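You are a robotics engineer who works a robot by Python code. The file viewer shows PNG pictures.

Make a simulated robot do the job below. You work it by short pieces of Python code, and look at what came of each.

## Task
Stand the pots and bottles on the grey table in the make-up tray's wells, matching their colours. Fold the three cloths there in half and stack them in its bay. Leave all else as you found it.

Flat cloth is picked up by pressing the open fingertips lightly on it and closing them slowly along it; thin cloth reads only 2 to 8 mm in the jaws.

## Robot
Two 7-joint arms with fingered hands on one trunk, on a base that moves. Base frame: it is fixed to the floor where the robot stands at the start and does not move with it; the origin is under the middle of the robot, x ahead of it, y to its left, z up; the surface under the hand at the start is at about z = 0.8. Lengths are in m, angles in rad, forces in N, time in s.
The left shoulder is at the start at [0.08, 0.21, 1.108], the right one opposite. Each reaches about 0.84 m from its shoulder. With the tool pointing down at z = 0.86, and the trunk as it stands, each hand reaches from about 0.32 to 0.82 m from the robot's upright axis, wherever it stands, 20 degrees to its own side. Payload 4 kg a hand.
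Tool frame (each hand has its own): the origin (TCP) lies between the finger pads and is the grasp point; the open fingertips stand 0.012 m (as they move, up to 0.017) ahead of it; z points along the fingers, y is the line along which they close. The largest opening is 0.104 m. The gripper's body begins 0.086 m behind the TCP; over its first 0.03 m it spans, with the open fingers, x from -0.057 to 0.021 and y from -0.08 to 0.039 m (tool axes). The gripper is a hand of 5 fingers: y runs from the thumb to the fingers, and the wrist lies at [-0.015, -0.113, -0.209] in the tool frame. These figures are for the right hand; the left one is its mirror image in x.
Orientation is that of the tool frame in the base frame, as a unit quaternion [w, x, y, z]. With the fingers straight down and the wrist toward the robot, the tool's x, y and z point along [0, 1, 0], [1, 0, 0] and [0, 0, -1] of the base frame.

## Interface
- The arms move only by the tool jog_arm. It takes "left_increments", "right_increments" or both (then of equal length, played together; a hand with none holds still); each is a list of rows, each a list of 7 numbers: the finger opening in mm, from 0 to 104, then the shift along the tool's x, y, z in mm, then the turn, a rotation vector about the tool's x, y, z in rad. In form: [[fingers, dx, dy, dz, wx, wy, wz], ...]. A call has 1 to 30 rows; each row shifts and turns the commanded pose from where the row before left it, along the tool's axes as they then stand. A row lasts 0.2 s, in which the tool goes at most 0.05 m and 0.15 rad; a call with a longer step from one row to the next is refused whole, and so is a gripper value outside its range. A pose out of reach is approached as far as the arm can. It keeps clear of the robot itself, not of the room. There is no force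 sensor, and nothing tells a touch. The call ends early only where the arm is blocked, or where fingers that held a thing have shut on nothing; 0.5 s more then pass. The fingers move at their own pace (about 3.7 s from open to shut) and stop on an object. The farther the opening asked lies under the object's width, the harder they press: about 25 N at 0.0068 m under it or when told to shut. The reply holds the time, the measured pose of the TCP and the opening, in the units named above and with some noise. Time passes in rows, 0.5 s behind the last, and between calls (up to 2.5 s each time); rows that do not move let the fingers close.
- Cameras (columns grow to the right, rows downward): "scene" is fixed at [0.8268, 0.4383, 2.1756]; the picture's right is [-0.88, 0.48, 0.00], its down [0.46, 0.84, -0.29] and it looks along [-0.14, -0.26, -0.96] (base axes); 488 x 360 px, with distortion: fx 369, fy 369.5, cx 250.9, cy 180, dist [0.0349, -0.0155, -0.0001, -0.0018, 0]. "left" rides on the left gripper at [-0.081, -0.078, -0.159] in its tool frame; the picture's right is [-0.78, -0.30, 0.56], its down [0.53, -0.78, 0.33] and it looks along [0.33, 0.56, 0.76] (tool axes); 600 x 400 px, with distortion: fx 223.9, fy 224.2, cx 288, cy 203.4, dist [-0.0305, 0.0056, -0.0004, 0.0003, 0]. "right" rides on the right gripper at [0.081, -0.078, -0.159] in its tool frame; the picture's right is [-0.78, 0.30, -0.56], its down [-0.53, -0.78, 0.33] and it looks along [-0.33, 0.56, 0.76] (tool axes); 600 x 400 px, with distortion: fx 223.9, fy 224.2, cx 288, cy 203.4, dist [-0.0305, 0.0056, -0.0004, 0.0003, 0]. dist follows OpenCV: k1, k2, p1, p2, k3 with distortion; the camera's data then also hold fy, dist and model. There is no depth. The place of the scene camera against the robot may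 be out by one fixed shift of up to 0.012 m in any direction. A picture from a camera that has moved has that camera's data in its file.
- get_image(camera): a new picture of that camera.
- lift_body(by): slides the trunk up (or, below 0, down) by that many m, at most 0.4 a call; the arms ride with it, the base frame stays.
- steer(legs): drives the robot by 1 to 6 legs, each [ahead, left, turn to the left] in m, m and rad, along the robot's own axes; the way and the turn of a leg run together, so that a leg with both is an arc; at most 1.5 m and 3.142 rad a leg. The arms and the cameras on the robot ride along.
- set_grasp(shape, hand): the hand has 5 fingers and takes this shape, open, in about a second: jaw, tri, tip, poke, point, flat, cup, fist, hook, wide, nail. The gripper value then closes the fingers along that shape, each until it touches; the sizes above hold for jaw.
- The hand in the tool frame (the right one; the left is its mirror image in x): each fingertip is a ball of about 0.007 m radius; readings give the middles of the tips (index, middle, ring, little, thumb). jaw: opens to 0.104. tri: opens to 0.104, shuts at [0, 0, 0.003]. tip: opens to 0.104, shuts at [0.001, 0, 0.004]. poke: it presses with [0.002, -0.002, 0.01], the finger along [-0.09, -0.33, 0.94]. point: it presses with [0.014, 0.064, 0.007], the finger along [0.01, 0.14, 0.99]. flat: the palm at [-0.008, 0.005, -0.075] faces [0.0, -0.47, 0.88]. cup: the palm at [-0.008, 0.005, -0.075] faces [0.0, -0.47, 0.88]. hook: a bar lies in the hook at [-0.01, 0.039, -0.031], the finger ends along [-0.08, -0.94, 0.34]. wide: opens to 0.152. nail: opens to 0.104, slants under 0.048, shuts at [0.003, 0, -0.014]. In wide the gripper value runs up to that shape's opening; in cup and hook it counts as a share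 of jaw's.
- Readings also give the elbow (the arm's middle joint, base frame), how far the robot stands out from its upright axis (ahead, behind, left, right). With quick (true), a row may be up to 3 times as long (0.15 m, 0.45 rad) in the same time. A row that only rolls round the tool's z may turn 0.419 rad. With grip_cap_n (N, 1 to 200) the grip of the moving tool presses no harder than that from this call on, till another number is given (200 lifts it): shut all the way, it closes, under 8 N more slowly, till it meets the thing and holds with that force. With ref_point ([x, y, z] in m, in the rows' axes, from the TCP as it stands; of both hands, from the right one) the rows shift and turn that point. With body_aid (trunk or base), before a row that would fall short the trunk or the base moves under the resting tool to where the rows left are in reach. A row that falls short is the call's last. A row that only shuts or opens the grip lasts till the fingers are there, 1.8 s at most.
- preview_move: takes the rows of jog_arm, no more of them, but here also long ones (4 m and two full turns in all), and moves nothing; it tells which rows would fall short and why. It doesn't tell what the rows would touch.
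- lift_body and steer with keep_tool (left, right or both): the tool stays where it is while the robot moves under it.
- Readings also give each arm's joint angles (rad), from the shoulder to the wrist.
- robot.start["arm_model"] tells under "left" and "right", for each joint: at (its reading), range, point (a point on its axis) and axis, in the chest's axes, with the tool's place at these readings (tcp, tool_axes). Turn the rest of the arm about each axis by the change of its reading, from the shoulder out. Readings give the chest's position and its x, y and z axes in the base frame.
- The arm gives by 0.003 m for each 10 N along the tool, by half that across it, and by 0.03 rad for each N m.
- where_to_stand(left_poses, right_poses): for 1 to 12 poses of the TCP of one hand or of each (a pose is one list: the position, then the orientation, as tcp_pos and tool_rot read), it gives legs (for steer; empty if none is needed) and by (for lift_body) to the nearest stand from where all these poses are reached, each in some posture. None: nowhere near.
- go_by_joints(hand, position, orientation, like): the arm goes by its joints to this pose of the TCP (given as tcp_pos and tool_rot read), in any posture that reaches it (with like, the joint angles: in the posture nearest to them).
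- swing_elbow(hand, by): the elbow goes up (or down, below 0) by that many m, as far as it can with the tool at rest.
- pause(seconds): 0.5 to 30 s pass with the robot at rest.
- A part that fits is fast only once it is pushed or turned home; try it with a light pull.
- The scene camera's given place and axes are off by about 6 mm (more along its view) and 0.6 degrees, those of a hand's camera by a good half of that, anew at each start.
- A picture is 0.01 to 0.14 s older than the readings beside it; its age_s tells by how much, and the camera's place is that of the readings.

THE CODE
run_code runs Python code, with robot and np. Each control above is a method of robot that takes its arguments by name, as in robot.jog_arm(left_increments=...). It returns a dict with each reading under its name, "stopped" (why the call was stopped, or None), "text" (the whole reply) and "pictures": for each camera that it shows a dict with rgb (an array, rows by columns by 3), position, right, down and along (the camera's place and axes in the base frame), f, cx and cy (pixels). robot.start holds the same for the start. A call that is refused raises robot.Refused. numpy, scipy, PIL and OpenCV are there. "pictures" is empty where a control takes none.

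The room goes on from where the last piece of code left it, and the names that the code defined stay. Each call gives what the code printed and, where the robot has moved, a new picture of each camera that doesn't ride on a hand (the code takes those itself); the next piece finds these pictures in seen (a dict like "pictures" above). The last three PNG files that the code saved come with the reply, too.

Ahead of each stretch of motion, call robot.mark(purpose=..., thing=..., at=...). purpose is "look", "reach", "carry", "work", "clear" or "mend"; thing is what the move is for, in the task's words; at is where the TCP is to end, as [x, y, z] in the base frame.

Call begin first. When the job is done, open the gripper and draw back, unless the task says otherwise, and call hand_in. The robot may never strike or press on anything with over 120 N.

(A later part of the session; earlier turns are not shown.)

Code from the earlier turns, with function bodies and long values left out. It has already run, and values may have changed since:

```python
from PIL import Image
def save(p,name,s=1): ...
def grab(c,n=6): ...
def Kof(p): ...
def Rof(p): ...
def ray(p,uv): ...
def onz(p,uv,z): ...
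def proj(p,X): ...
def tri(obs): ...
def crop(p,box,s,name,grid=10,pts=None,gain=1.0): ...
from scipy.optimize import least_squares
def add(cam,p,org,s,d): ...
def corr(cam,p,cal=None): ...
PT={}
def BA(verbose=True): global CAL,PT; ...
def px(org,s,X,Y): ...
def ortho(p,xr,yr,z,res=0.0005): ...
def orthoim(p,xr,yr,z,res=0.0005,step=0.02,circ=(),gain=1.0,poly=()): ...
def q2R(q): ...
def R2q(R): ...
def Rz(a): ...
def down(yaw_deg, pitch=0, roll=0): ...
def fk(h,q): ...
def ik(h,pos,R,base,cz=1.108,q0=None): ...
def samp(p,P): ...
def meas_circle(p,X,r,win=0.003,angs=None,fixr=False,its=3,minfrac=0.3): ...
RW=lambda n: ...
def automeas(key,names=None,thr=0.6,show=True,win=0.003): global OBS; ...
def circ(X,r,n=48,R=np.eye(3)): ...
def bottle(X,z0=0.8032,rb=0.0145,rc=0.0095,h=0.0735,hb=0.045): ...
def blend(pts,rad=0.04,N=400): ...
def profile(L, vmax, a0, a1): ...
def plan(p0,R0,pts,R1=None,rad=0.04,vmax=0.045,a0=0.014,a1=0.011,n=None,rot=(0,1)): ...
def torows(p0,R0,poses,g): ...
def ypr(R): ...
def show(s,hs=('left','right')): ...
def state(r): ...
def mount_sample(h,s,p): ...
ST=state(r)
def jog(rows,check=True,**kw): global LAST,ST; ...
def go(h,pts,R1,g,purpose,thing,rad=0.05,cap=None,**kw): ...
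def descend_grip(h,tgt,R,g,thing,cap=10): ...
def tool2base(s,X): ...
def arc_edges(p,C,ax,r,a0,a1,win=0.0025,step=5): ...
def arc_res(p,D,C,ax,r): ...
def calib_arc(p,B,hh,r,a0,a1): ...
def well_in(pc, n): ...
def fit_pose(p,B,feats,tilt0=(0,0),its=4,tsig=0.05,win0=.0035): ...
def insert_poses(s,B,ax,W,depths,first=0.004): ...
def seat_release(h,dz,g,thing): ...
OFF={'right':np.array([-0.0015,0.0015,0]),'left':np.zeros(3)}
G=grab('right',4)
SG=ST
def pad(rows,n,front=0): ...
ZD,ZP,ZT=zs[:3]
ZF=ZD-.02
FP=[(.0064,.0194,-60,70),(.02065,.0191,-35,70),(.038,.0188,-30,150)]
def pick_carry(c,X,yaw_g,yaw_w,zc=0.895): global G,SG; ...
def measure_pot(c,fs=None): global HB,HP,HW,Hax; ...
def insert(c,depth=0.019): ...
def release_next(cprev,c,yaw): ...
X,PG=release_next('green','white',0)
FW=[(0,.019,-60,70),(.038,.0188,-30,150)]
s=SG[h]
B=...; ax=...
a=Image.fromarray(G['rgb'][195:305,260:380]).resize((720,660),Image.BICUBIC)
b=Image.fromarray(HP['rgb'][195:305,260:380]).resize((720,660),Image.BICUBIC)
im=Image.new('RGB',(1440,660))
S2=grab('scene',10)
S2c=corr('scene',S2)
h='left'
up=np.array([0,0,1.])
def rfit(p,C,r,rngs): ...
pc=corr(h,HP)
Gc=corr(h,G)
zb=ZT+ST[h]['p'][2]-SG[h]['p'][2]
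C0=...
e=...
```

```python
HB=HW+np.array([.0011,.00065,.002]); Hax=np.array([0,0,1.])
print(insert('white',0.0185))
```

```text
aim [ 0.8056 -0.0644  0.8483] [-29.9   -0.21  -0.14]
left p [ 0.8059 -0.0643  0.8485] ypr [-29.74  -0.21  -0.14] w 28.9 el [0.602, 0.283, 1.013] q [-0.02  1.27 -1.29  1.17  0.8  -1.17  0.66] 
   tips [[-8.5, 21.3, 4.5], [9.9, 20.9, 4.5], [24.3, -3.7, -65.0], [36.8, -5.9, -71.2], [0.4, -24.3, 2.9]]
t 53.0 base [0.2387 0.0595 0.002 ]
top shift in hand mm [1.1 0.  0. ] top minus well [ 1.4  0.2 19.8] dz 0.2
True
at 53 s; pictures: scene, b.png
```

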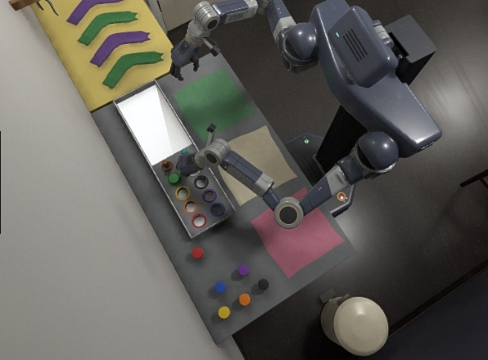

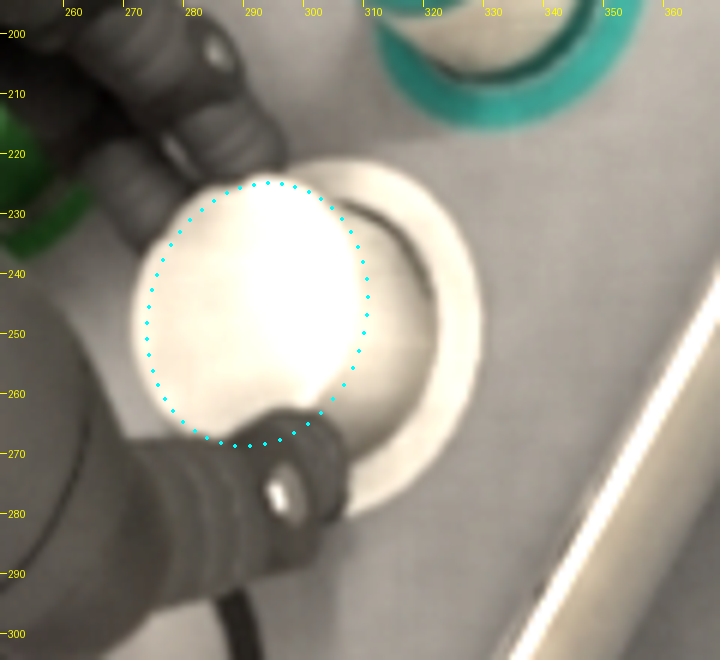

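```python
ZG=0.8345
def pick_carry(c,X,yaw_g,yaw_w,zc=0.895):
    global SG,G,XG
    h='left';Rg=down(yaw_g); XG=X
    descend_grip(h,np.r_[(X-Rg@OFF[h])[:2],ZG],Rg,48,c+' pot',cap=6); show(ST,[h])
    G=grab(h,4); SG=ST
    assert 0.026<ST[h]['w']<0.039
    W=PT['w_'+c]+[0,-.0005,0]; p=ST[h]['p']; Rw=down(yaw_w); t=W-Rw@OFF[h]
    go(h,[np.r_[p[:2],zc],np.r_[t[:2],zc],np.r_[t[:2],ZG+ZD-ZT+0.009]],Rw,0,'carry',c+' pot',rad=.03,rot=(.08,.92))
    show(ST,[h])
def measure_pot(c,fs=None):
    global HP,HB,Hax,HW
    h='left'; HP=grab(h,8); pc=corr(h,HP); s=ST[h]; fs=fs or FP; Gc=corr(h,G)
    zb=ZT+s['p'][2]-SG[h]['p'][2]; B0=np.r_[(s['p']+s['R']@OFF[h])[:2],zb]
    rn=[(-25,95),(180,260)]
    C0,r0,e0=rfit(Gc,np.r_[XG[:2],ZT+.038],.019,rn); C1,r1,e1=rfit(pc,B0+[0,0,.038],.019,rn)
    slip1=(pc['position'][2]-C1[2])*(r0/r1-1)
    Bg,axg,e,E=fit_pose(Gc,np.r_[XG[:2],ZT],fs); Bh,axh,e,E=fit_pose(pc,B0,fs)
    i0=(Bg+axg*.028-SG[h]['p'])@SG[h]['R']; i1=(Bh+axh*.028-s['p'])@s['R']
    v=np.array([.081,.078])/.163; slip2=-(i1-i0)[:2]@v/(v@v)
    print('in hand',(i0*1000).round(1),(i1*1000).round(1),'slip by size/shift',round(slip1*1000,1),round(slip2*1000,1))
    slip=max(0,0.35*slip1+0.65*slip2); B0=Bh+(Bh-pc['position'])*slip/(pc['position'][2]-Bh[2])
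    for f,ts in((fs[:1],.003),(fs[:-1],.05),(fs,.05)):
        B,ax,e,E=fit_pose(pc,B0,f,tsig=ts,win0=.002); print(B.round(4),np.degrees(ax[:2]).round(2),e)
    HB,Hax=B,ax
    HW,d=well_in(pc,'w_'+c); print('well',HW.round(4),d,'error mm',((HB-HW)*1000).round(1))
    crop(HP,(260,195,380,305),8,'a.png',10,gain=1.5,pts=proj(pc,np.vstack([E,circ(HW,.0272)])))
X,PG=release_next('white','black',15)
pick_carry('black',X,15,-27)
measure_pot('black')
```

```text
white seated top offset [1.5 0.9 0. ]
black offset from map [-0.5  0.2  0. ] 0.69
left p [0.7763 0.4374 0.8346] ypr [15.21 -0.14  0.18] w 31.3 el [0.391, 0.52, 0.959] q [ 1.21  1.06 -1.31  1.63  0.72 -1.28  0.56] 
   tips [[-8.4, 22.2, 4.5], [8.5, 22.6, 3.5], [24.8, -6.9, -60.3], [35.8, -8.0, -66.6], [0.3, -25.1, 3.0]]
t 60.7 base [0.2387 0.0595 0.002 ]
left p [ 0.8032 -0.0029  0.8685] ypr [-2.666e+01  2.600e-01 -2.000e-02] w 31.6 el [0.595, 0.335, 1.012] q [ 0.16  1.26 -1.29  1.36  0.81 -1.25  0.68] 
   tips [[-8.4, 22.2, 4.5], [8.5, 22.6, 3.5], [24.6, -4.3, -66.4], [37.1, -4.9, -70.7], [0.3, -25.1, 3.0]]
t 64.0 base [0.2387 0.0595 0.002 ]
in hand [0.1 1.  3.4] [0.1 0.6 3.4] slip by size/shift -0.3 0.4
[ 0.8039 -0.0031  0.837 ] [-0.  0.] [0.0]
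[ 0.8038 -0.0029  0.837 ] [ 0.42 -0.45] [0.0, -0.01]
[ 0.8039 -0.0031  0.837 ] [ 0.05 -0.08] [0.0, -0.04, -0.03]
well [ 0.8027 -0.0023  0.8272] [[-0.1, -0.6], [-0.2, -0.8], [-0.1, -0.6], [-0.1, -0.7], [-0.2, -0.8], [-0.4, -1.3], [0.0, -0.6], [-0.5, -0.5]] error mm [ 1.2 -0.8  9.8]
at 64 s; pictures: scene, c.png, a.png
```

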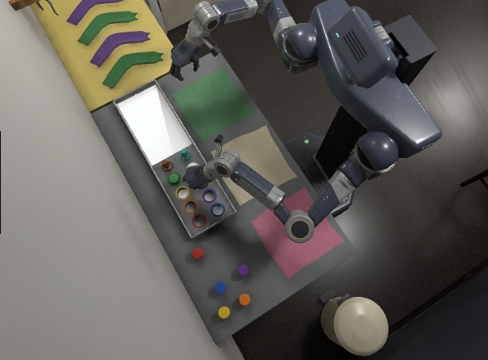

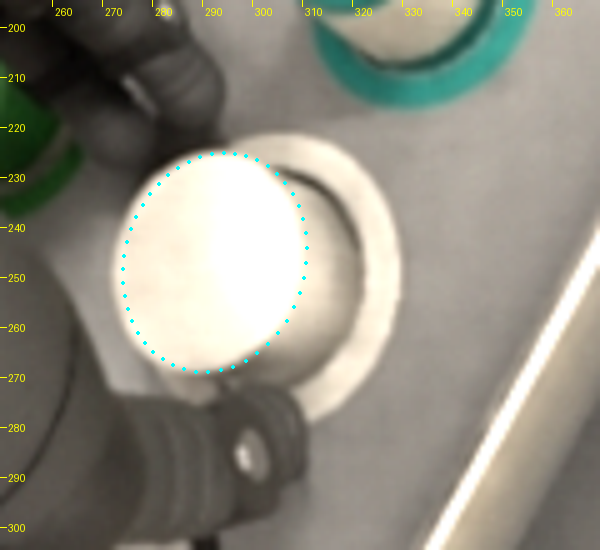

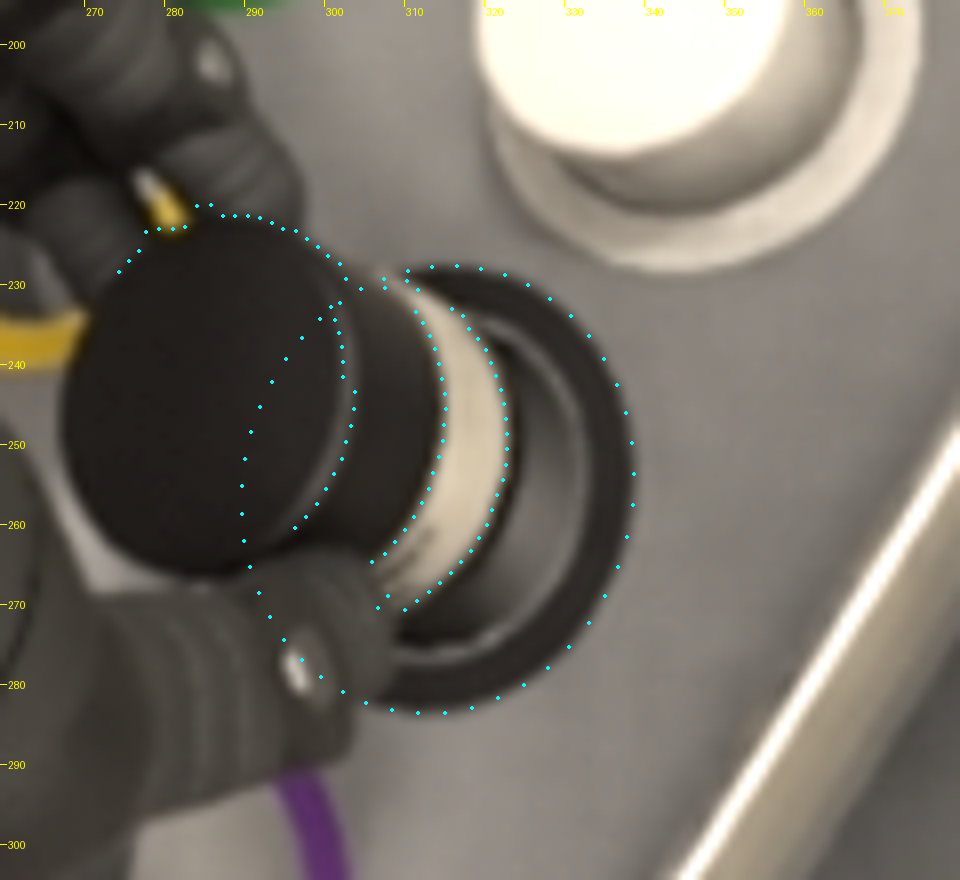

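```python
ok=insert('black',0.0185); print(ok)
if ok:
    X,PG=release_next('black','purple',8)
    pick_carry('purple',X,8,-22)
    measure_pot('purple')
```

```text
aim [ 0.802  -0.0021  0.8403] [-2.666e+01  2.600e-01 -2.000e-02]
left p [ 0.8018 -0.002   0.8403] ypr [-2.666e+01  2.600e-01 -2.000e-02] w 31.6 el [0.59, 0.338, 1.0] q [ 0.18  1.22 -1.34  1.36  0.77 -1.19  0.7 ] 
   tips [[-8.4, 22.2, 4.5], [8.5, 22.6, 3.5], [24.6, -4.3, -66.4], [37.1, -4.9, -70.7], [0.3, -25.1, 3.0]]
t 65.7 base [0.2387 0.0595 0.002 ]
top shift in hand mm [0.1 0.  0. ] top minus well [-0.1  0.1 19.6] dz 0.0
True
black seated top offset [1.  0.3 0. ]
purple offset from map [ 0.1 -0.   0. ] 0.72
left p [0.8144 0.3605 0.835 ] ypr [7.87 0.09 0.08] w 31.3 el [0.445, 0.503, 0.967] q [ 1.    1.1  -1.31  1.57  0.72 -1.26  0.6 ] 
   tips [[-7.0, 22.3, 4.3], [8.6, 21.9, 4.5], [25.1, -6.6, -60.3], [35.9, -8.0, -66.4], [-0.2, -25.1, 3.2]]
t 72.9 base [0.2387 0.0595 0.002 ]
left p [0.7982 0.059  0.8679] ypr [-22.18  -0.22  -0.13] w 31.3 el [0.576, 0.382, 1.003] q [ 0.34  1.23 -1.3   1.5   0.8  -1.3   0.7 ] 
   tips [[-9.1, 21.6, 3.9], [8.6, 22.3, 3.9], [24.8, -4.7, -64.6], [37.3, -6.4, -71.6], [-0.2, -25.1, 3.2]]
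t 75.7 base [0.2387 0.0595 0.002 ]
in hand [0.6 0.4 3.8] [0.7 0.2 3.8] slip by size/shift 2.2 0.1
[0.7989 0.0595 0.8353] [0.01 0.01] [-0.0]
[0.7988 0.0592 0.8353] [0.44 1.34] [-0.02, 0.01]
[0.7988 0.0593 0.8353] [0.51 0.98] [-0.0, 0.01, 0.02]
well [0.7996 0.0598 0.8273] [[0.1, -0.5], [0.1, -0.6], [0.0, -0.3], [0.0, -0.5], [0.2, -0.6], [0.0, -0.5], [0.1, -0.4], [-0.3, -0.3], [-0.0, -0.5]] error mm [-0.8 -0.6  8. ]
at 76 s; pictures: scene, b.png, c.png, a.png
```

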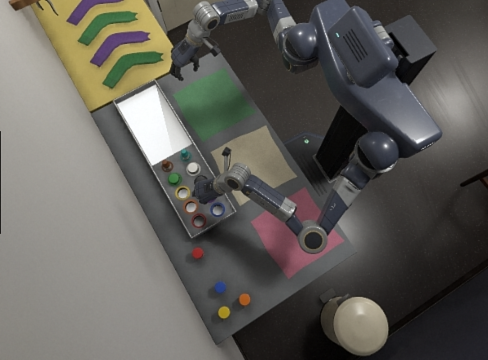

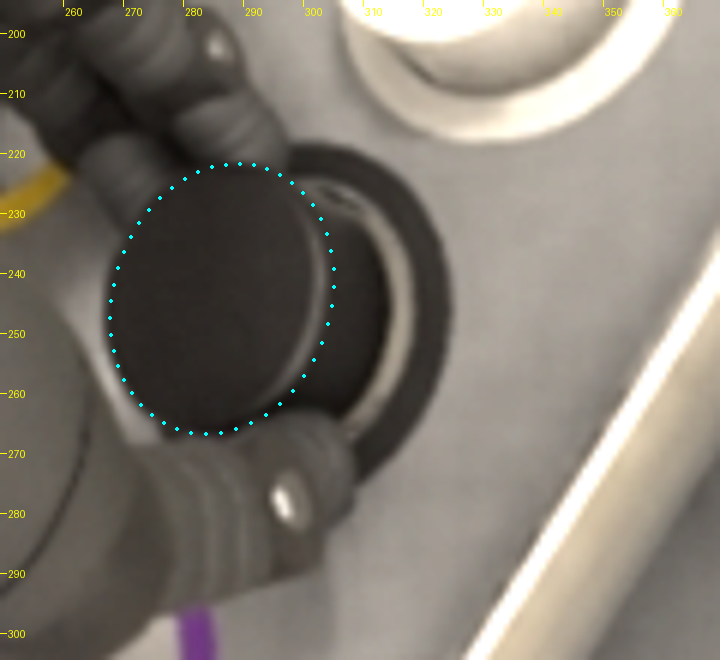

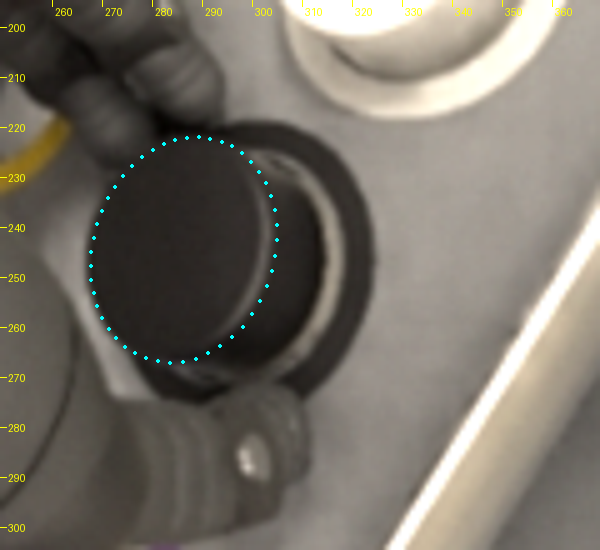

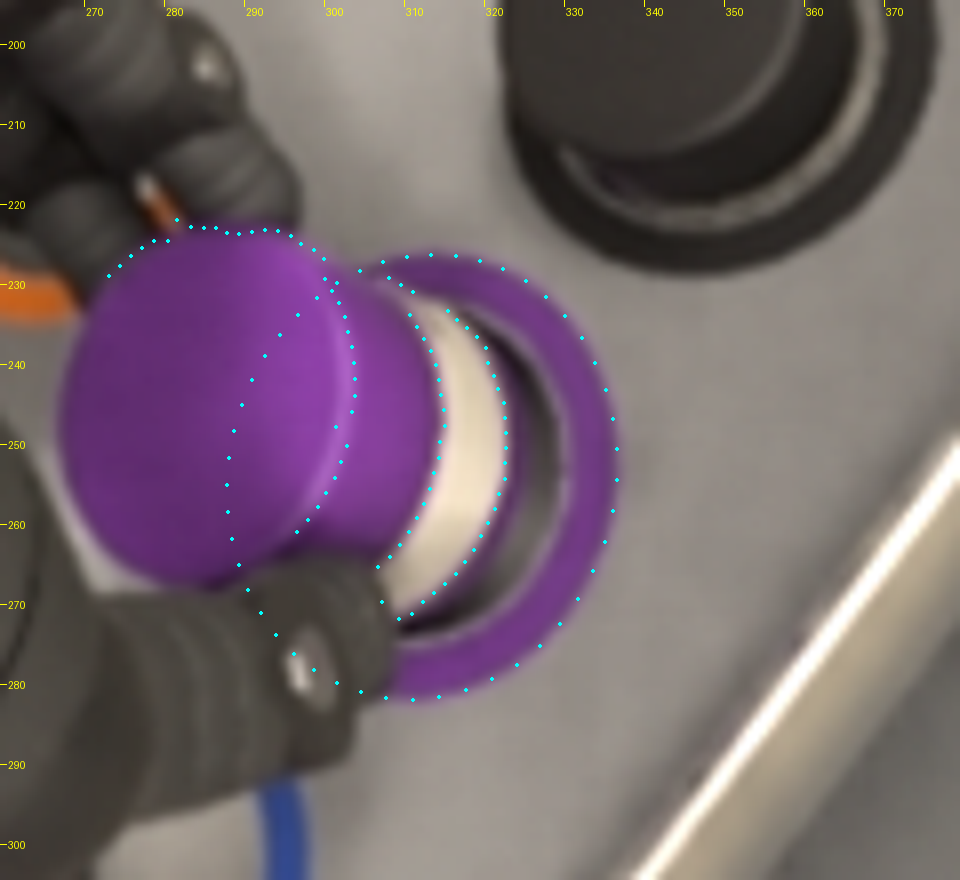

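```python
def measure_pot(c,fs=None):
    global HP,HB,Hax,HW
    h='left'; HP=grab(h,8); pc=corr(h,HP); s=ST[h]; fs=fs or FP; Gc=corr(h,G)
    zb=ZT+s['p'][2]-SG[h]['p'][2]; B0=np.r_[(s['p']+s['R']@OFF[h])[:2],zb]
    Bg,axg,e,E=fit_pose(Gc,np.r_[XG[:2],ZT],fs); Bh,axh,e,E=fit_pose(pc,B0,fs)
    i0=(Bg+axg*.028-SG[h]['p'])@SG[h]['R']; i1=(Bh+axh*.028-s['p'])@s['R']
    v=np.array([.081,.078])/.163; slip2=-(i1-i0)[:2]@v/(v@v)
    print('in hand',(i0*1000).round(1),(i1*1000).round(1),'slip',round(slip2*1000,1))
    slip=max(0,slip2); B0=Bh+(Bh-pc['position'])*slip/(pc['position'][2]-Bh[2])
    for f,ts in((fs[:1],.003),(fs[:-1],.05),(fs,.05)):
        B,ax,e,E=fit_pose(pc,B0,f,tsig=ts,win0=.002); print(B.round(4),np.degrees(ax[:2]).round(2),e)
    HB,Hax=B,(ax if np.degrees(np.linalg.norm(ax[:2]))>1.5 else up)
    HW,d=well_in(pc,'w_'+c); print('well',HW.round(4),d,'error mm',((HB-HW)*1000).round(1))
    crop(HP,(260,195,380,305),7,'a.png',10,gain=1.5,pts=proj(pc,np.vstack([E,circ(HW,.0272)])))
measure_pot('purple')
ok=insert('purple',0.0185); print(ok)
if ok:
    X,PG=release_next('purple','orange',15)
    pick_carry('orange',X,15,-18)
    measure_pot('orange')
```

```text
in hand [0.6 0.4 3.8] [0.7 0.2 3.8] slip 0.1
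[0.7986 0.0594 0.836 ] [0.01 0.01] [0.0]
[0.7985 0.0591 0.836 ] [0.3  1.24] [0.0, -0.0]
[0.7985 0.0591 0.836 ] [0.41 0.98] [0.01, 0.01, 0.01]
well [0.7996 0.0599 0.8273] [[0.1, -0.5], [0.1, -0.6], [0.0, -0.3], [0.1, -0.5], [-0.0, -0.5], [0.1, -0.4], [-0.3, -0.2], [-0.0, -0.5]] error mm [-1.1 -0.7  8.7]
aim [0.7993 0.0597 0.8406] [-22.18  -0.22  -0.13]
left p [0.7994 0.0602 0.8411] ypr [-22.18  -0.22  -0.13] w 31.3 el [0.57, 0.384, 0.992] q [ 0.35  1.19 -1.35  1.49  0.76 -1.24  0.71] 
   tips [[-9.1, 21.6, 3.9], [8.6, 22.3, 3.9], [24.8, -4.7, -64.6], [37.3, -6.4, -71.6], [-0.2, -25.1, 3.2]]
t 77.6 base [0.2387 0.0595 0.002 ]
top shift in hand mm [0.6 0.5 0. ] top minus well [ 0.6  0.9 19.9] dz 0.5
True
purple seated top offset [1.9 1.5 0. ]
orange offset from map [0.1 0.7 0. ] 0.69
left p [0.8572 0.449  0.8344] ypr [14.95  0.16 -0.02] w 33.2 el [0.456, 0.507, 0.984] q [ 0.97  1.17 -1.24  1.27  0.79 -1.16  0.49] 
   tips [[-8.4, 22.0, 4.6], [7.8, 22.4, 3.7], [25.3, -7.2, -60.3], [36.5, -7.7, -66.0], [0.4, -26.1, 3.1]]
t 85.0 base [0.2387 0.0595 0.002 ]
left p [0.8806 0.065  0.8691] ypr [-17.57   0.05  -0.32] w 30.5 el [0.594, 0.35, 1.023] q [ 0.22  1.3  -1.25  1.14  0.85 -1.18  0.59] 
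   tips [[-8.4, 22.0, 4.6], [7.8, 22.4, 3.7], [25.1, -3.3, -65.3], [36.7, -6.4, -69.1], [0.6, -25.1, 3.2]]
t 88.8 base [0.2387 0.0595 0.002 ]
in hand [1.1 0.7 3.2] [0.8 0.3 3.2] slip 0.7
[0.8815 0.0659 0.8373] [0.01 0.01] [0.0]
[0.8816 0.0658 0.8373] [-0.47  0.04] [0.01, 0.0]
[0.8816 0.0659 0.8373] [-0.23 -0.26] [0.01, 0.0, 0.0]
well [0.8795 0.0643 0.8273] [[-0.1, -0.3], [0.0, -0.4], [-0.1, -0.1], [-0.1, -0.3], [-0.3, -0.4], [0.0, -0.2], [0.0, -0.6], [0.0, -0.1], [-0.1, -0.3], [-0.2, -0.3]] error mm [ 2.1  1.6 10. ]
at 89 s; pictures: scene, b.png, c.png, a.png
```

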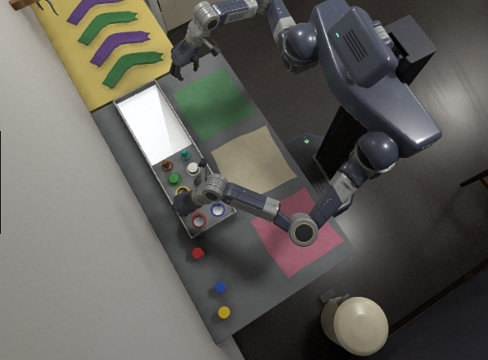

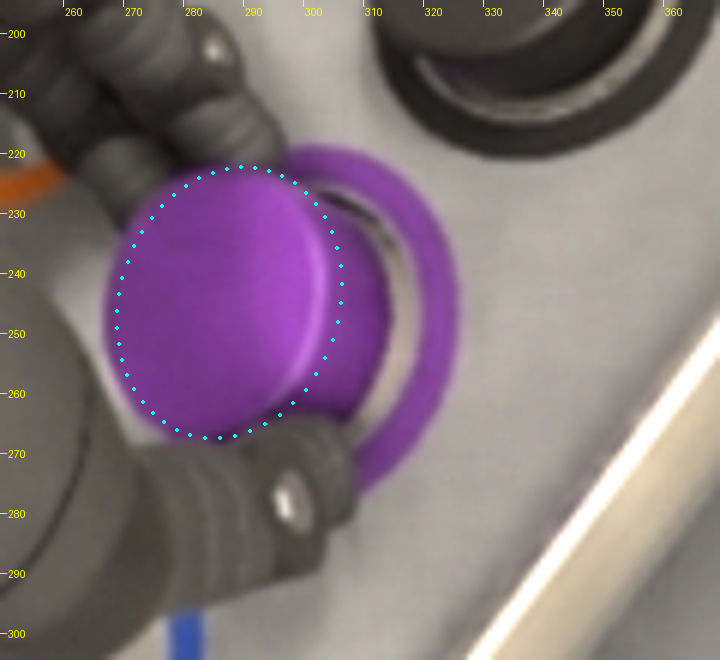

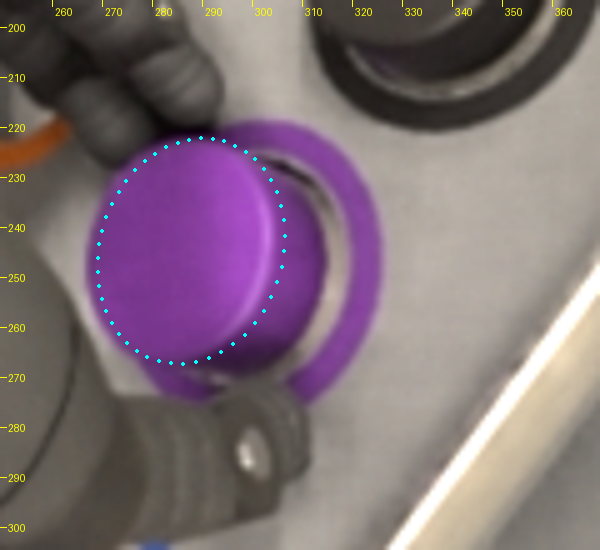

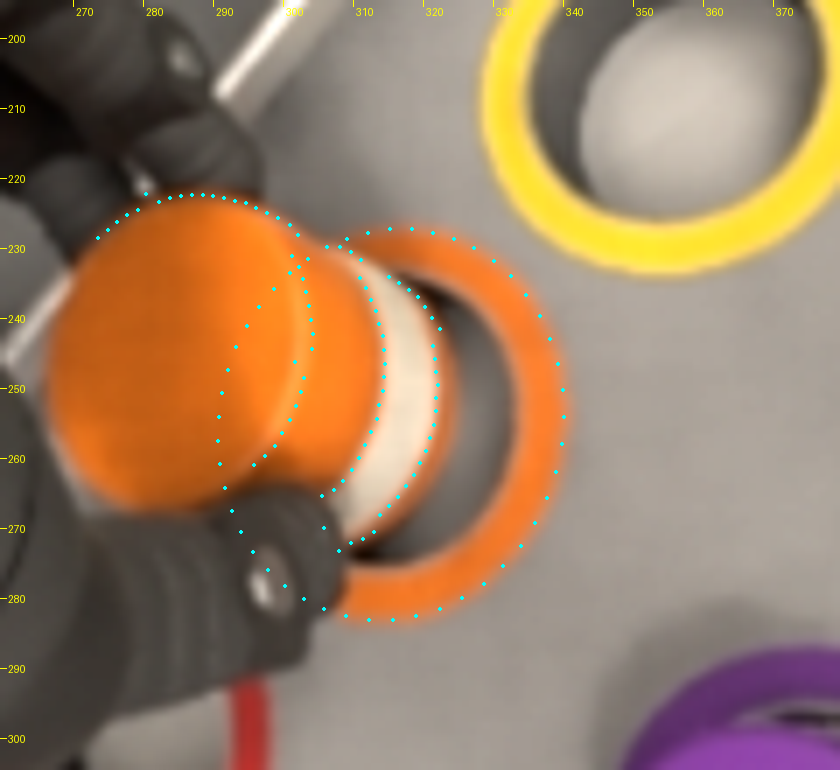

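```python
ok=insert('orange',0.0188); print(ok)
if ok:
    X,PG=release_next('orange','yellow',14)
    pick_carry('yellow',X,14,-23)
    measure_pot('yellow')
```

```text
aim [0.8785 0.0634 0.8403] [-17.57   0.05  -0.32]
left p [0.8781 0.0636 0.8407] ypr [-17.57   0.05  -0.32] w 30.2 el [0.589, 0.349, 1.007] q [ 0.22  1.25 -1.27  1.13  0.8  -1.14  0.6 ] 
   tips [[-8.4, 22.0, 4.6], [7.8, 22.4, 3.7], [25.1, -3.3, -65.3], [36.7, -6.4, -69.1], [0.6, -25.1, 3.2]]
t 90.4 base [0.2387 0.0595 0.002 ]
top shift in hand mm [0.2 0.  0. ] top minus well [-0.2  0.2 19.6] dz 0.4
True
orange seated top offset [0.8 0.5 0. ]
yellow offset from map [-0.1  0.7  0. ] 0.69
left p [0.9378 0.4527 0.8343] ypr [13.81 -0.14  0.18] w 33.2 el [0.525, 0.465, 1.011] q [ 0.69  1.27 -1.14  0.8   0.87 -1.03  0.31] 
   tips [[-9.3, 23.2, 3.5], [8.0, 23.2, 3.0], [24.1, -7.3, -60.1], [36.3, -8.0, -66.0], [0.1, -25.7, 2.8]]
t 98.3 base [0.2387 0.0595 0.002 ]
left p [0.8835 0.002  0.8683] ypr [-22.68   0.25  -0.03] w 33.2 el [0.606, 0.301, 1.03] q [ 0.04  1.33 -1.23  0.99  0.86 -1.13  0.53] 
   tips [[-9.3, 23.2, 3.5], [8.0, 23.2, 3.0], [24.9, -4.9, -65.1], [37.4, -4.8, -71.2], [0.1, -25.7, 2.8]]
t 101.7 base [0.2387 0.0595 0.002 ]
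in hand [-0.7  1.2  3.1] [-1.4  0.   3.1] slip 1.8
[0.8831 0.0009 0.8354] [-0.02 -0.  ] [0.0]
[8.826e-01 5.000e-04 8.354e-01] [1.8  1.74] [-0.06, -0.1]
[8.823e-01 3.000e-04 8.354e-01] [3.32 1.36] [0.02, -0.27, 0.09]
well [0.8828 0.0021 0.8272] [[-0.1, -0.5], [-0.0, -0.5], [0.0, -0.6], [-0.1, -0.6], [0.1, -0.6], [0.0, -0.5], [-0.0, -0.5], [-0.0, -0.5], [-0.3, -0.9]] error mm [-0.4 -1.8  8.1]
at 102 s; pictures: scene, b.png, c.png, a.png
```

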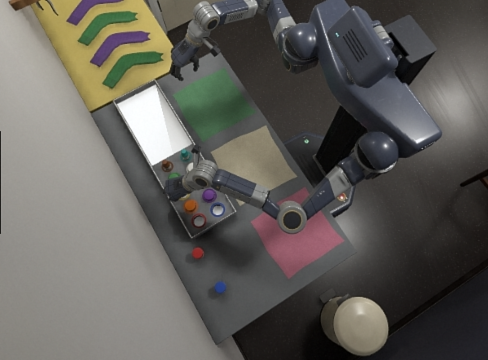

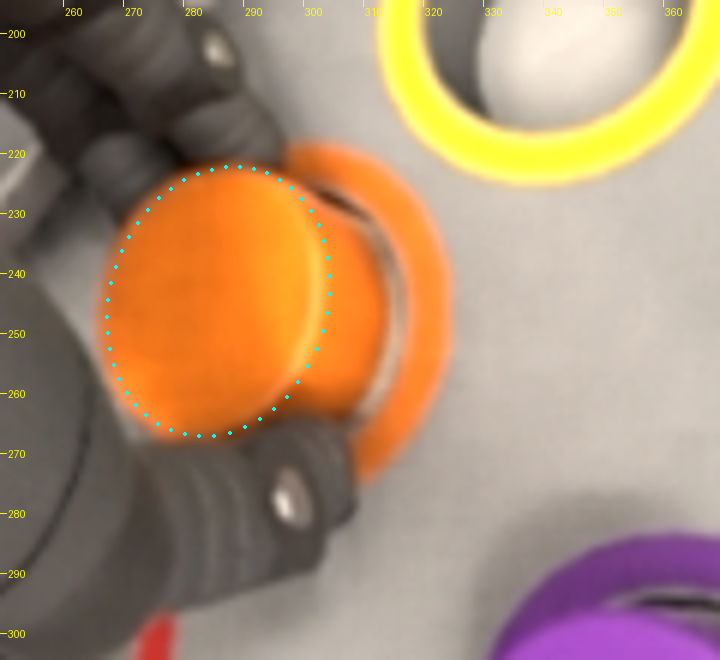

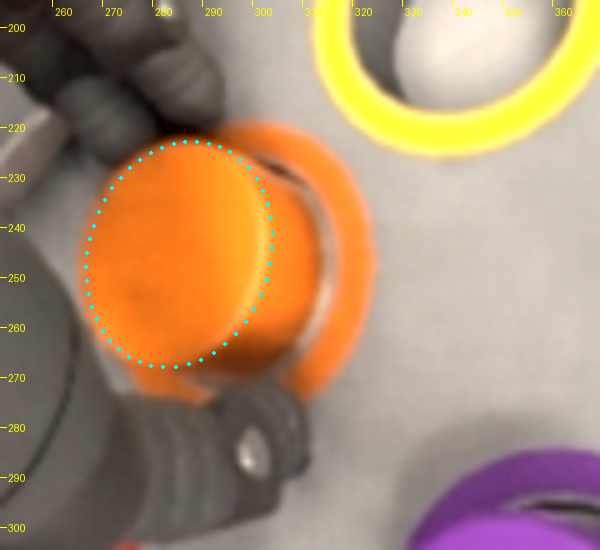

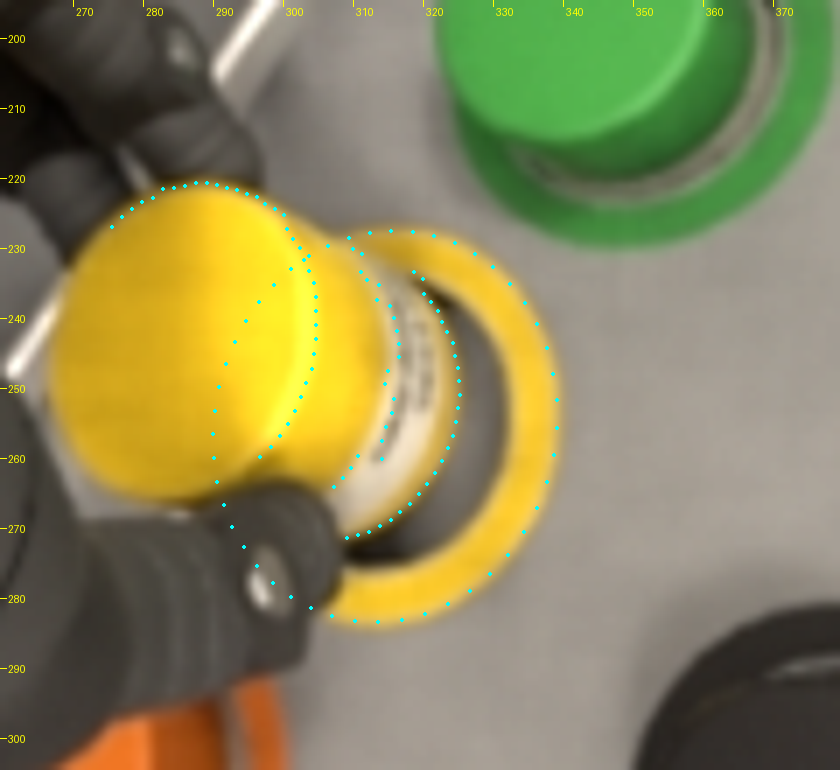

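```python
FW=[(0.001,.01905,-55,60),(.038,.019,-30,150),(.038,.019,185,260)]
measure_pot('yellow',FW)
```

```text
in hand [-0.4  0.9  3.1] [-0.3  0.9  3.1] slip -0.2
[0.8843 0.0016 0.8372] [-0.01 -0.01] [-0.0]
[0.8843 0.0016 0.8372] [-0.11 -0.44] [0.01, 0.0]
[0.8843 0.0017 0.8372] [-0.07 -0.56] [-0.0, -0.0, -0.1]
well [0.8828 0.0021 0.8272] [[-0.0, -0.5], [-0.0, -0.5], [0.0, -0.6], [-0.1, -0.5], [0.1, -0.6], [-0.0, -0.5], [-0.1, -0.5], [-0.0, -0.5], [-0.3, -0.9]] error mm [ 1.5 -0.4 10. ]
at 102 s; pictures: a.png
```

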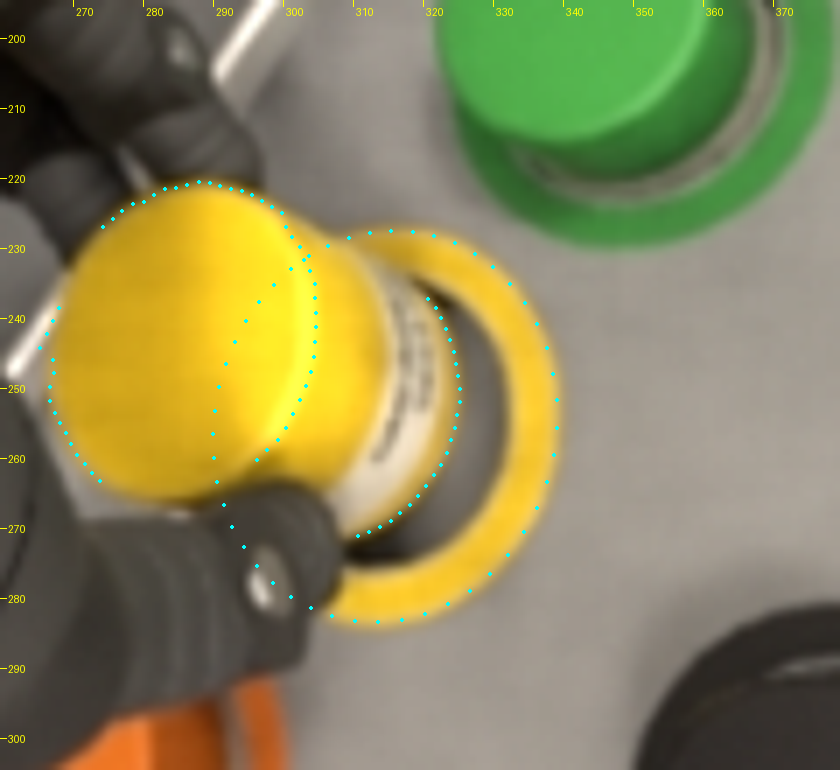

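```python
ok=insert('yellow',0.0188); print(ok)
if ok:
    X,PG=release_next('yellow','blue',8)
    pick_carry('blue',X,8,-16)
    measure_pot('blue')
```

```text
aim [0.882  0.0024 0.8395] [-22.68   0.25  -0.03]
left p [0.8827 0.0021 0.8401] ypr [-22.68   0.25  -0.03] w 33.2 el [0.602, 0.302, 1.019] q [ 0.04  1.29 -1.27  0.98  0.84 -1.08  0.55] 
   tips [[-9.3, 23.2, 3.5], [8.0, 23.2, 3.0], [24.9, -4.9, -65.1], [37.4, -4.8, -71.2], [0.1, -25.7, 2.8]]
t 103.3 base [0.2387 0.0595 0.002 ]
top shift in hand mm [0.5 0.1 0. ] top minus well [ 1.3 -0.2 19.8] dz 0.6
True
yellow seated top offset [ 2. -0.  0.]
blue offset from map [0.1 0.5 0. ] 0.78
left p [0.9118 0.3731 0.8346] ypr [8.19 0.1  0.24] w 32.1 el [0.514, 0.469, 0.998] q [ 0.72  1.22 -1.22  1.09  0.81 -1.11  0.47] 
   tips [[-8.4, 22.8, 3.8], [9.4, 22.5, 4.4], [25.3, -7.1, -59.8], [36.5, -8.3, -66.0], [-0.1, -25.0, 3.4]]
t 110.4 base [0.2387 0.0595 0.002 ]
left p [0.7952 0.1223 0.8674] ypr [-16.26   0.16   0.02] w 31.3 el [0.549, 0.423, 0.994] q [ 0.51  1.2  -1.31  1.62  0.77 -1.33  0.72] 
   tips [[-8.8, 21.6, 4.1], [9.4, 22.5, 4.4], [25.2, -4.3, -65.6], [37.4, -6.2, -70.9], [-0.1, -25.0, 3.4]]
t 113.1 base [0.2387 0.0595 0.002 ]
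in hand [0.4 1.  3.4] [0.7 0.8 3.4] slip -0.1
[0.7958 0.1232 0.836 ] [0.01 0.01] [0.03]
[0.7957 0.1232 0.836 ] [ 0.95 -0.61] [0.06, 0.0]
[0.7959 0.1232 0.836 ] [ 0.58 -0.97] [0.12, -0.1, 0.09]
well [0.7964 0.122  0.8273] [[0.1, -0.2], [0.1, -0.3], [0.0, 0.0], [0.1, -0.1], [0.0, -0.4], [0.1, -0.2], [0.4, -0.2], [0.1, 0.1], [0.1, -0.1], [-0.4, -0.0]] error mm [-0.4  1.2  8.7]
at 113 s; pictures: scene, b.png, c.png, a.png
```

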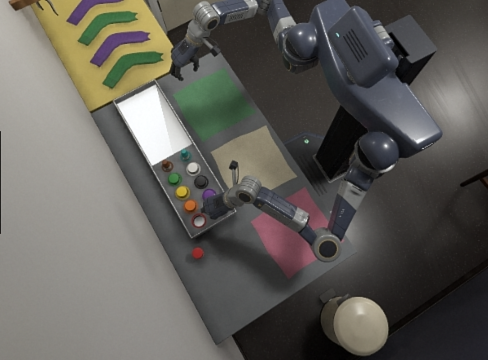

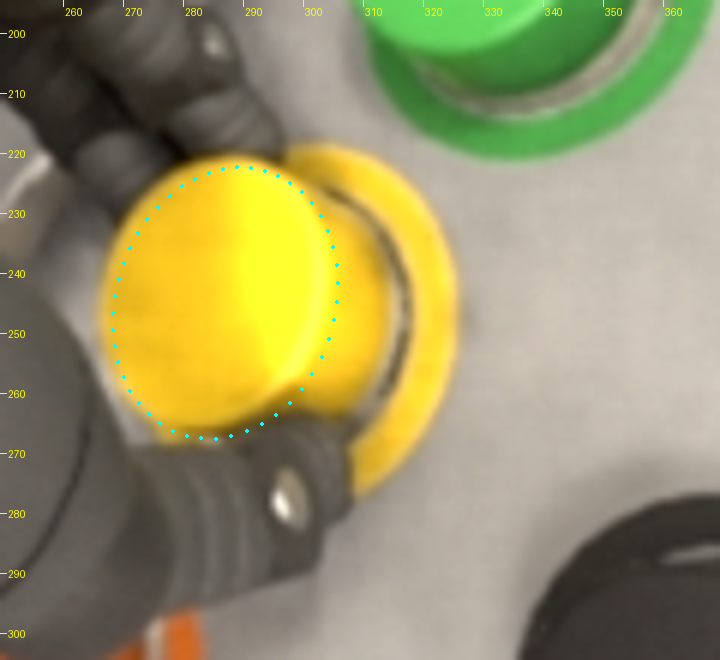

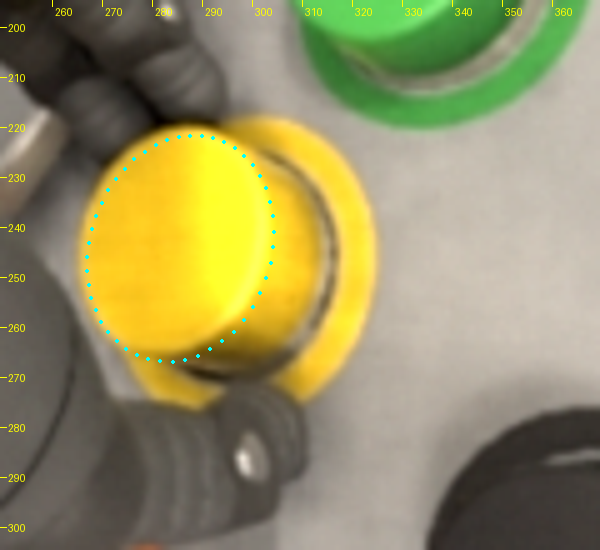

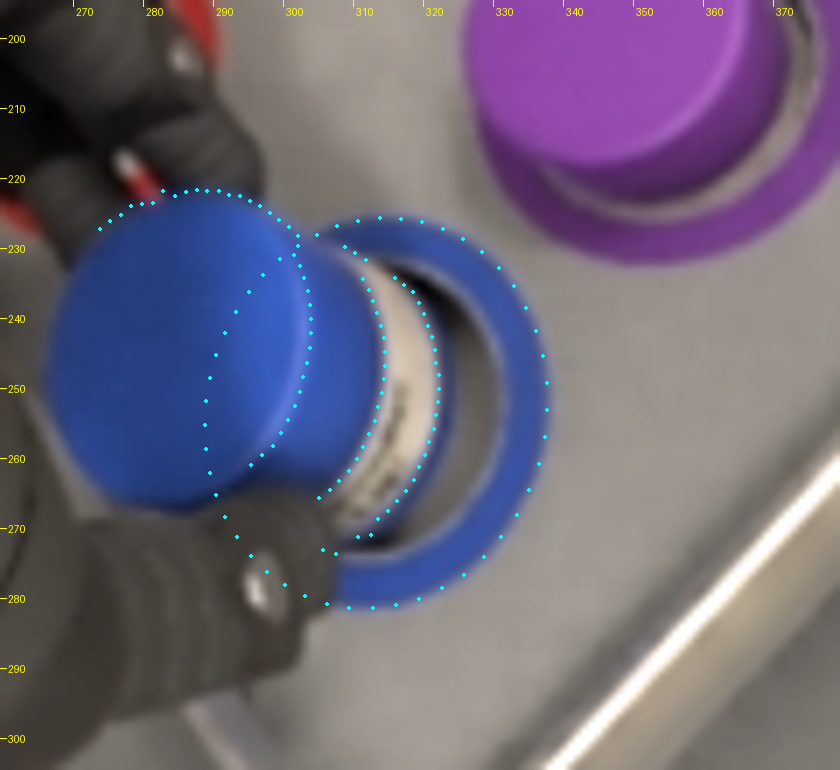

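```python
ok=insert('blue',0.0188); print(ok)
if ok:
    X,PG=release_next('blue','red',-5)
    pick_carry('red',X,-5,-13)
    measure_pot('red')
```

```text
aim [0.7956 0.1211 0.8398] [-16.26   0.16   0.02]
left p [0.7953 0.1215 0.8401] ypr [-16.26   0.09  -0.07] w 32.1 el [0.543, 0.424, 0.983] q [ 0.52  1.15 -1.37  1.6   0.72 -1.27  0.73] 
   tips [[-8.8, 21.6, 4.1], [9.4, 22.5, 4.4], [25.2, -4.3, -65.6], [37.4, -6.2, -70.9], [-0.1, -25.0, 3.4]]
t 115.3 base [0.2387 0.0595 0.002 ]
top shift in hand mm [ 0.4 -0.5  0. ] top minus well [ 0.  -0.2 19.4] dz 0.3
True
blue seated top offset [1.1 0.4 0. ]
red offset from map [ 0.2 -0.1  0. ] 0.9
left p [0.9304 0.2312 0.8338] ypr [-5.11  0.25 -0.07] w 30.8 el [0.561, 0.413, 1.005] q [ 0.46  1.25 -1.24  1.03  0.85 -1.08  0.46] 
   tips [[-9.6, 21.8, 3.8], [9.0, 21.8, 3.8], [24.9, -7.5, -60.0], [36.1, -8.8, -65.7], [0.1, -25.3, 2.8]]
t 121.6 base [0.2387 0.0595 0.002 ]
left p [0.8752 0.1255 0.869 ] ypr [-12.5   -0.23  -0.11] w 30.5 el [0.577, 0.391, 1.015] q [ 0.37  1.28 -1.26  1.26  0.83 -1.23  0.62] 
   tips [[-9.6, 21.8, 3.8], [8.2, 21.0, 3.8], [25.2, -4.7, -64.9], [37.2, -5.8, -70.4], [0.1, -25.3, 2.8]]
t 124.1 base [0.2387 0.0595 0.002 ]
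in hand [-0.5  0.4  2.6] [-0.2  0.4  2.6] slip -0.4
[0.8751 0.1256 0.8384] [0.01 0.01] [-0.0]
[0.8746 0.1258 0.8384] [ 1.87 -1.13] [0.02, 0.0]
[0.875  0.1258 0.8384] [ 1.17 -1.27] [0.09, -0.01, 0.03]
well [0.8763 0.1264 0.8274] [[-0.0, -0.1], [0.1, 0.0], [0.0, 0.2], [-0.0, -0.0], [-0.2, -0.2], [-0.0, -0.1], [0.0, 0.0], [0.2, 0.3], [-0.4, -0.0]] error mm [-1.3 -0.6 11.1]
at 124 s; pictures: scene, b.png, c.png, a.png
```

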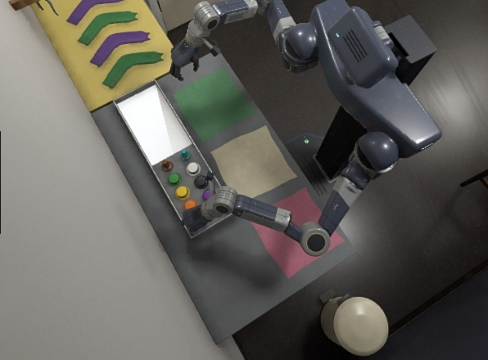

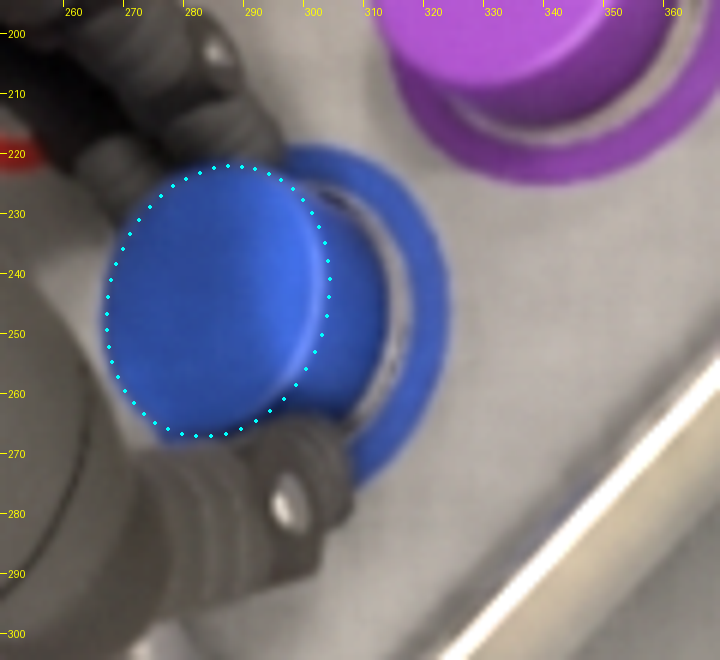

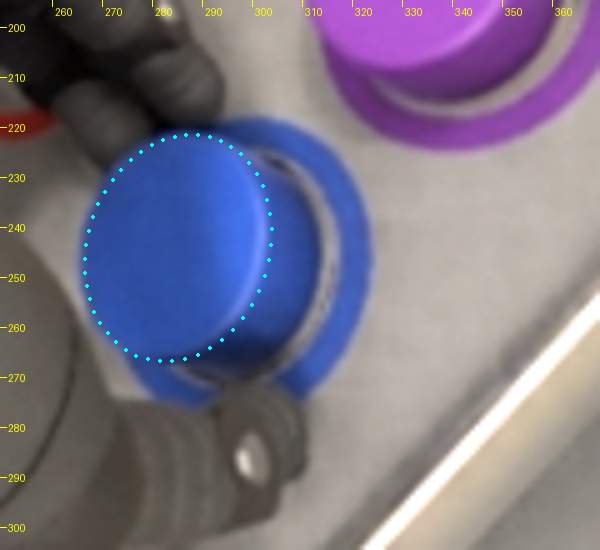

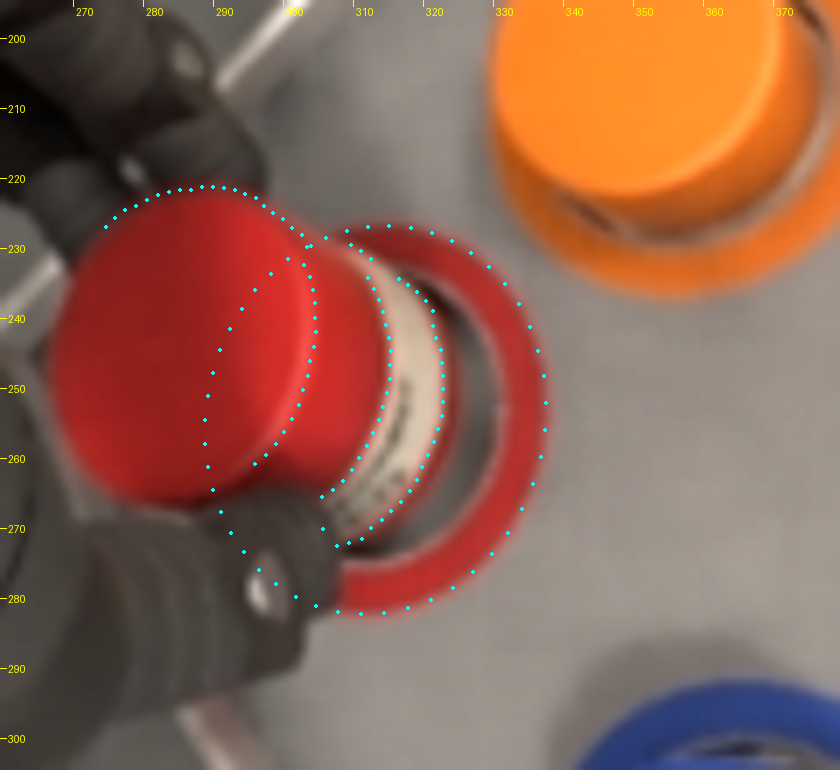

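```python
HB=HB+[.0003,.0001,-.0005]; Hax=up
ok=insert('red',0.0188); print(ok)
if ok:
    robot.mark(purpose='clear',thing='red pot',at=list(map(float,ST['left']['p'])))
    jog({'left':[[47,0,0,0,0,0,0]]})
    A=grab('left',3); save(A,'b.png',2)
S3=grab('scene',12); S3c=corr('scene',S3)
orthoim(S3c,(0.40,1.05),(-0.54,0.54),ZT,0.0008,0.05).save('a.png')
R7=grab('right',6); save(R7,'c.png',2)
```

```text
aim [0.8762 0.126  0.8395] [-12.5   -0.23  -0.11]
left p [0.8767 0.1261 0.84  ] ypr [-12.5   -0.07  -0.09] w 30.5 el [0.572, 0.389, 1.0] q [ 0.37  1.22 -1.28  1.24  0.78 -1.17  0.62] 
   tips [[-9.6, 21.8, 3.8], [8.2, 21.0, 3.8], [25.2, -4.7, -64.9], [37.2, -5.8, -70.4], [0.1, -25.3, 2.8]]
t 125.8 base [0.2387 0.0595 0.002 ]
top shift in hand mm [ 0.6 -0.7  0. ] top minus well [ 1.2 -0.7 19.6] dz 0.5
True
at 127 s; pictures: scene, b.png, a.png, c.png
```

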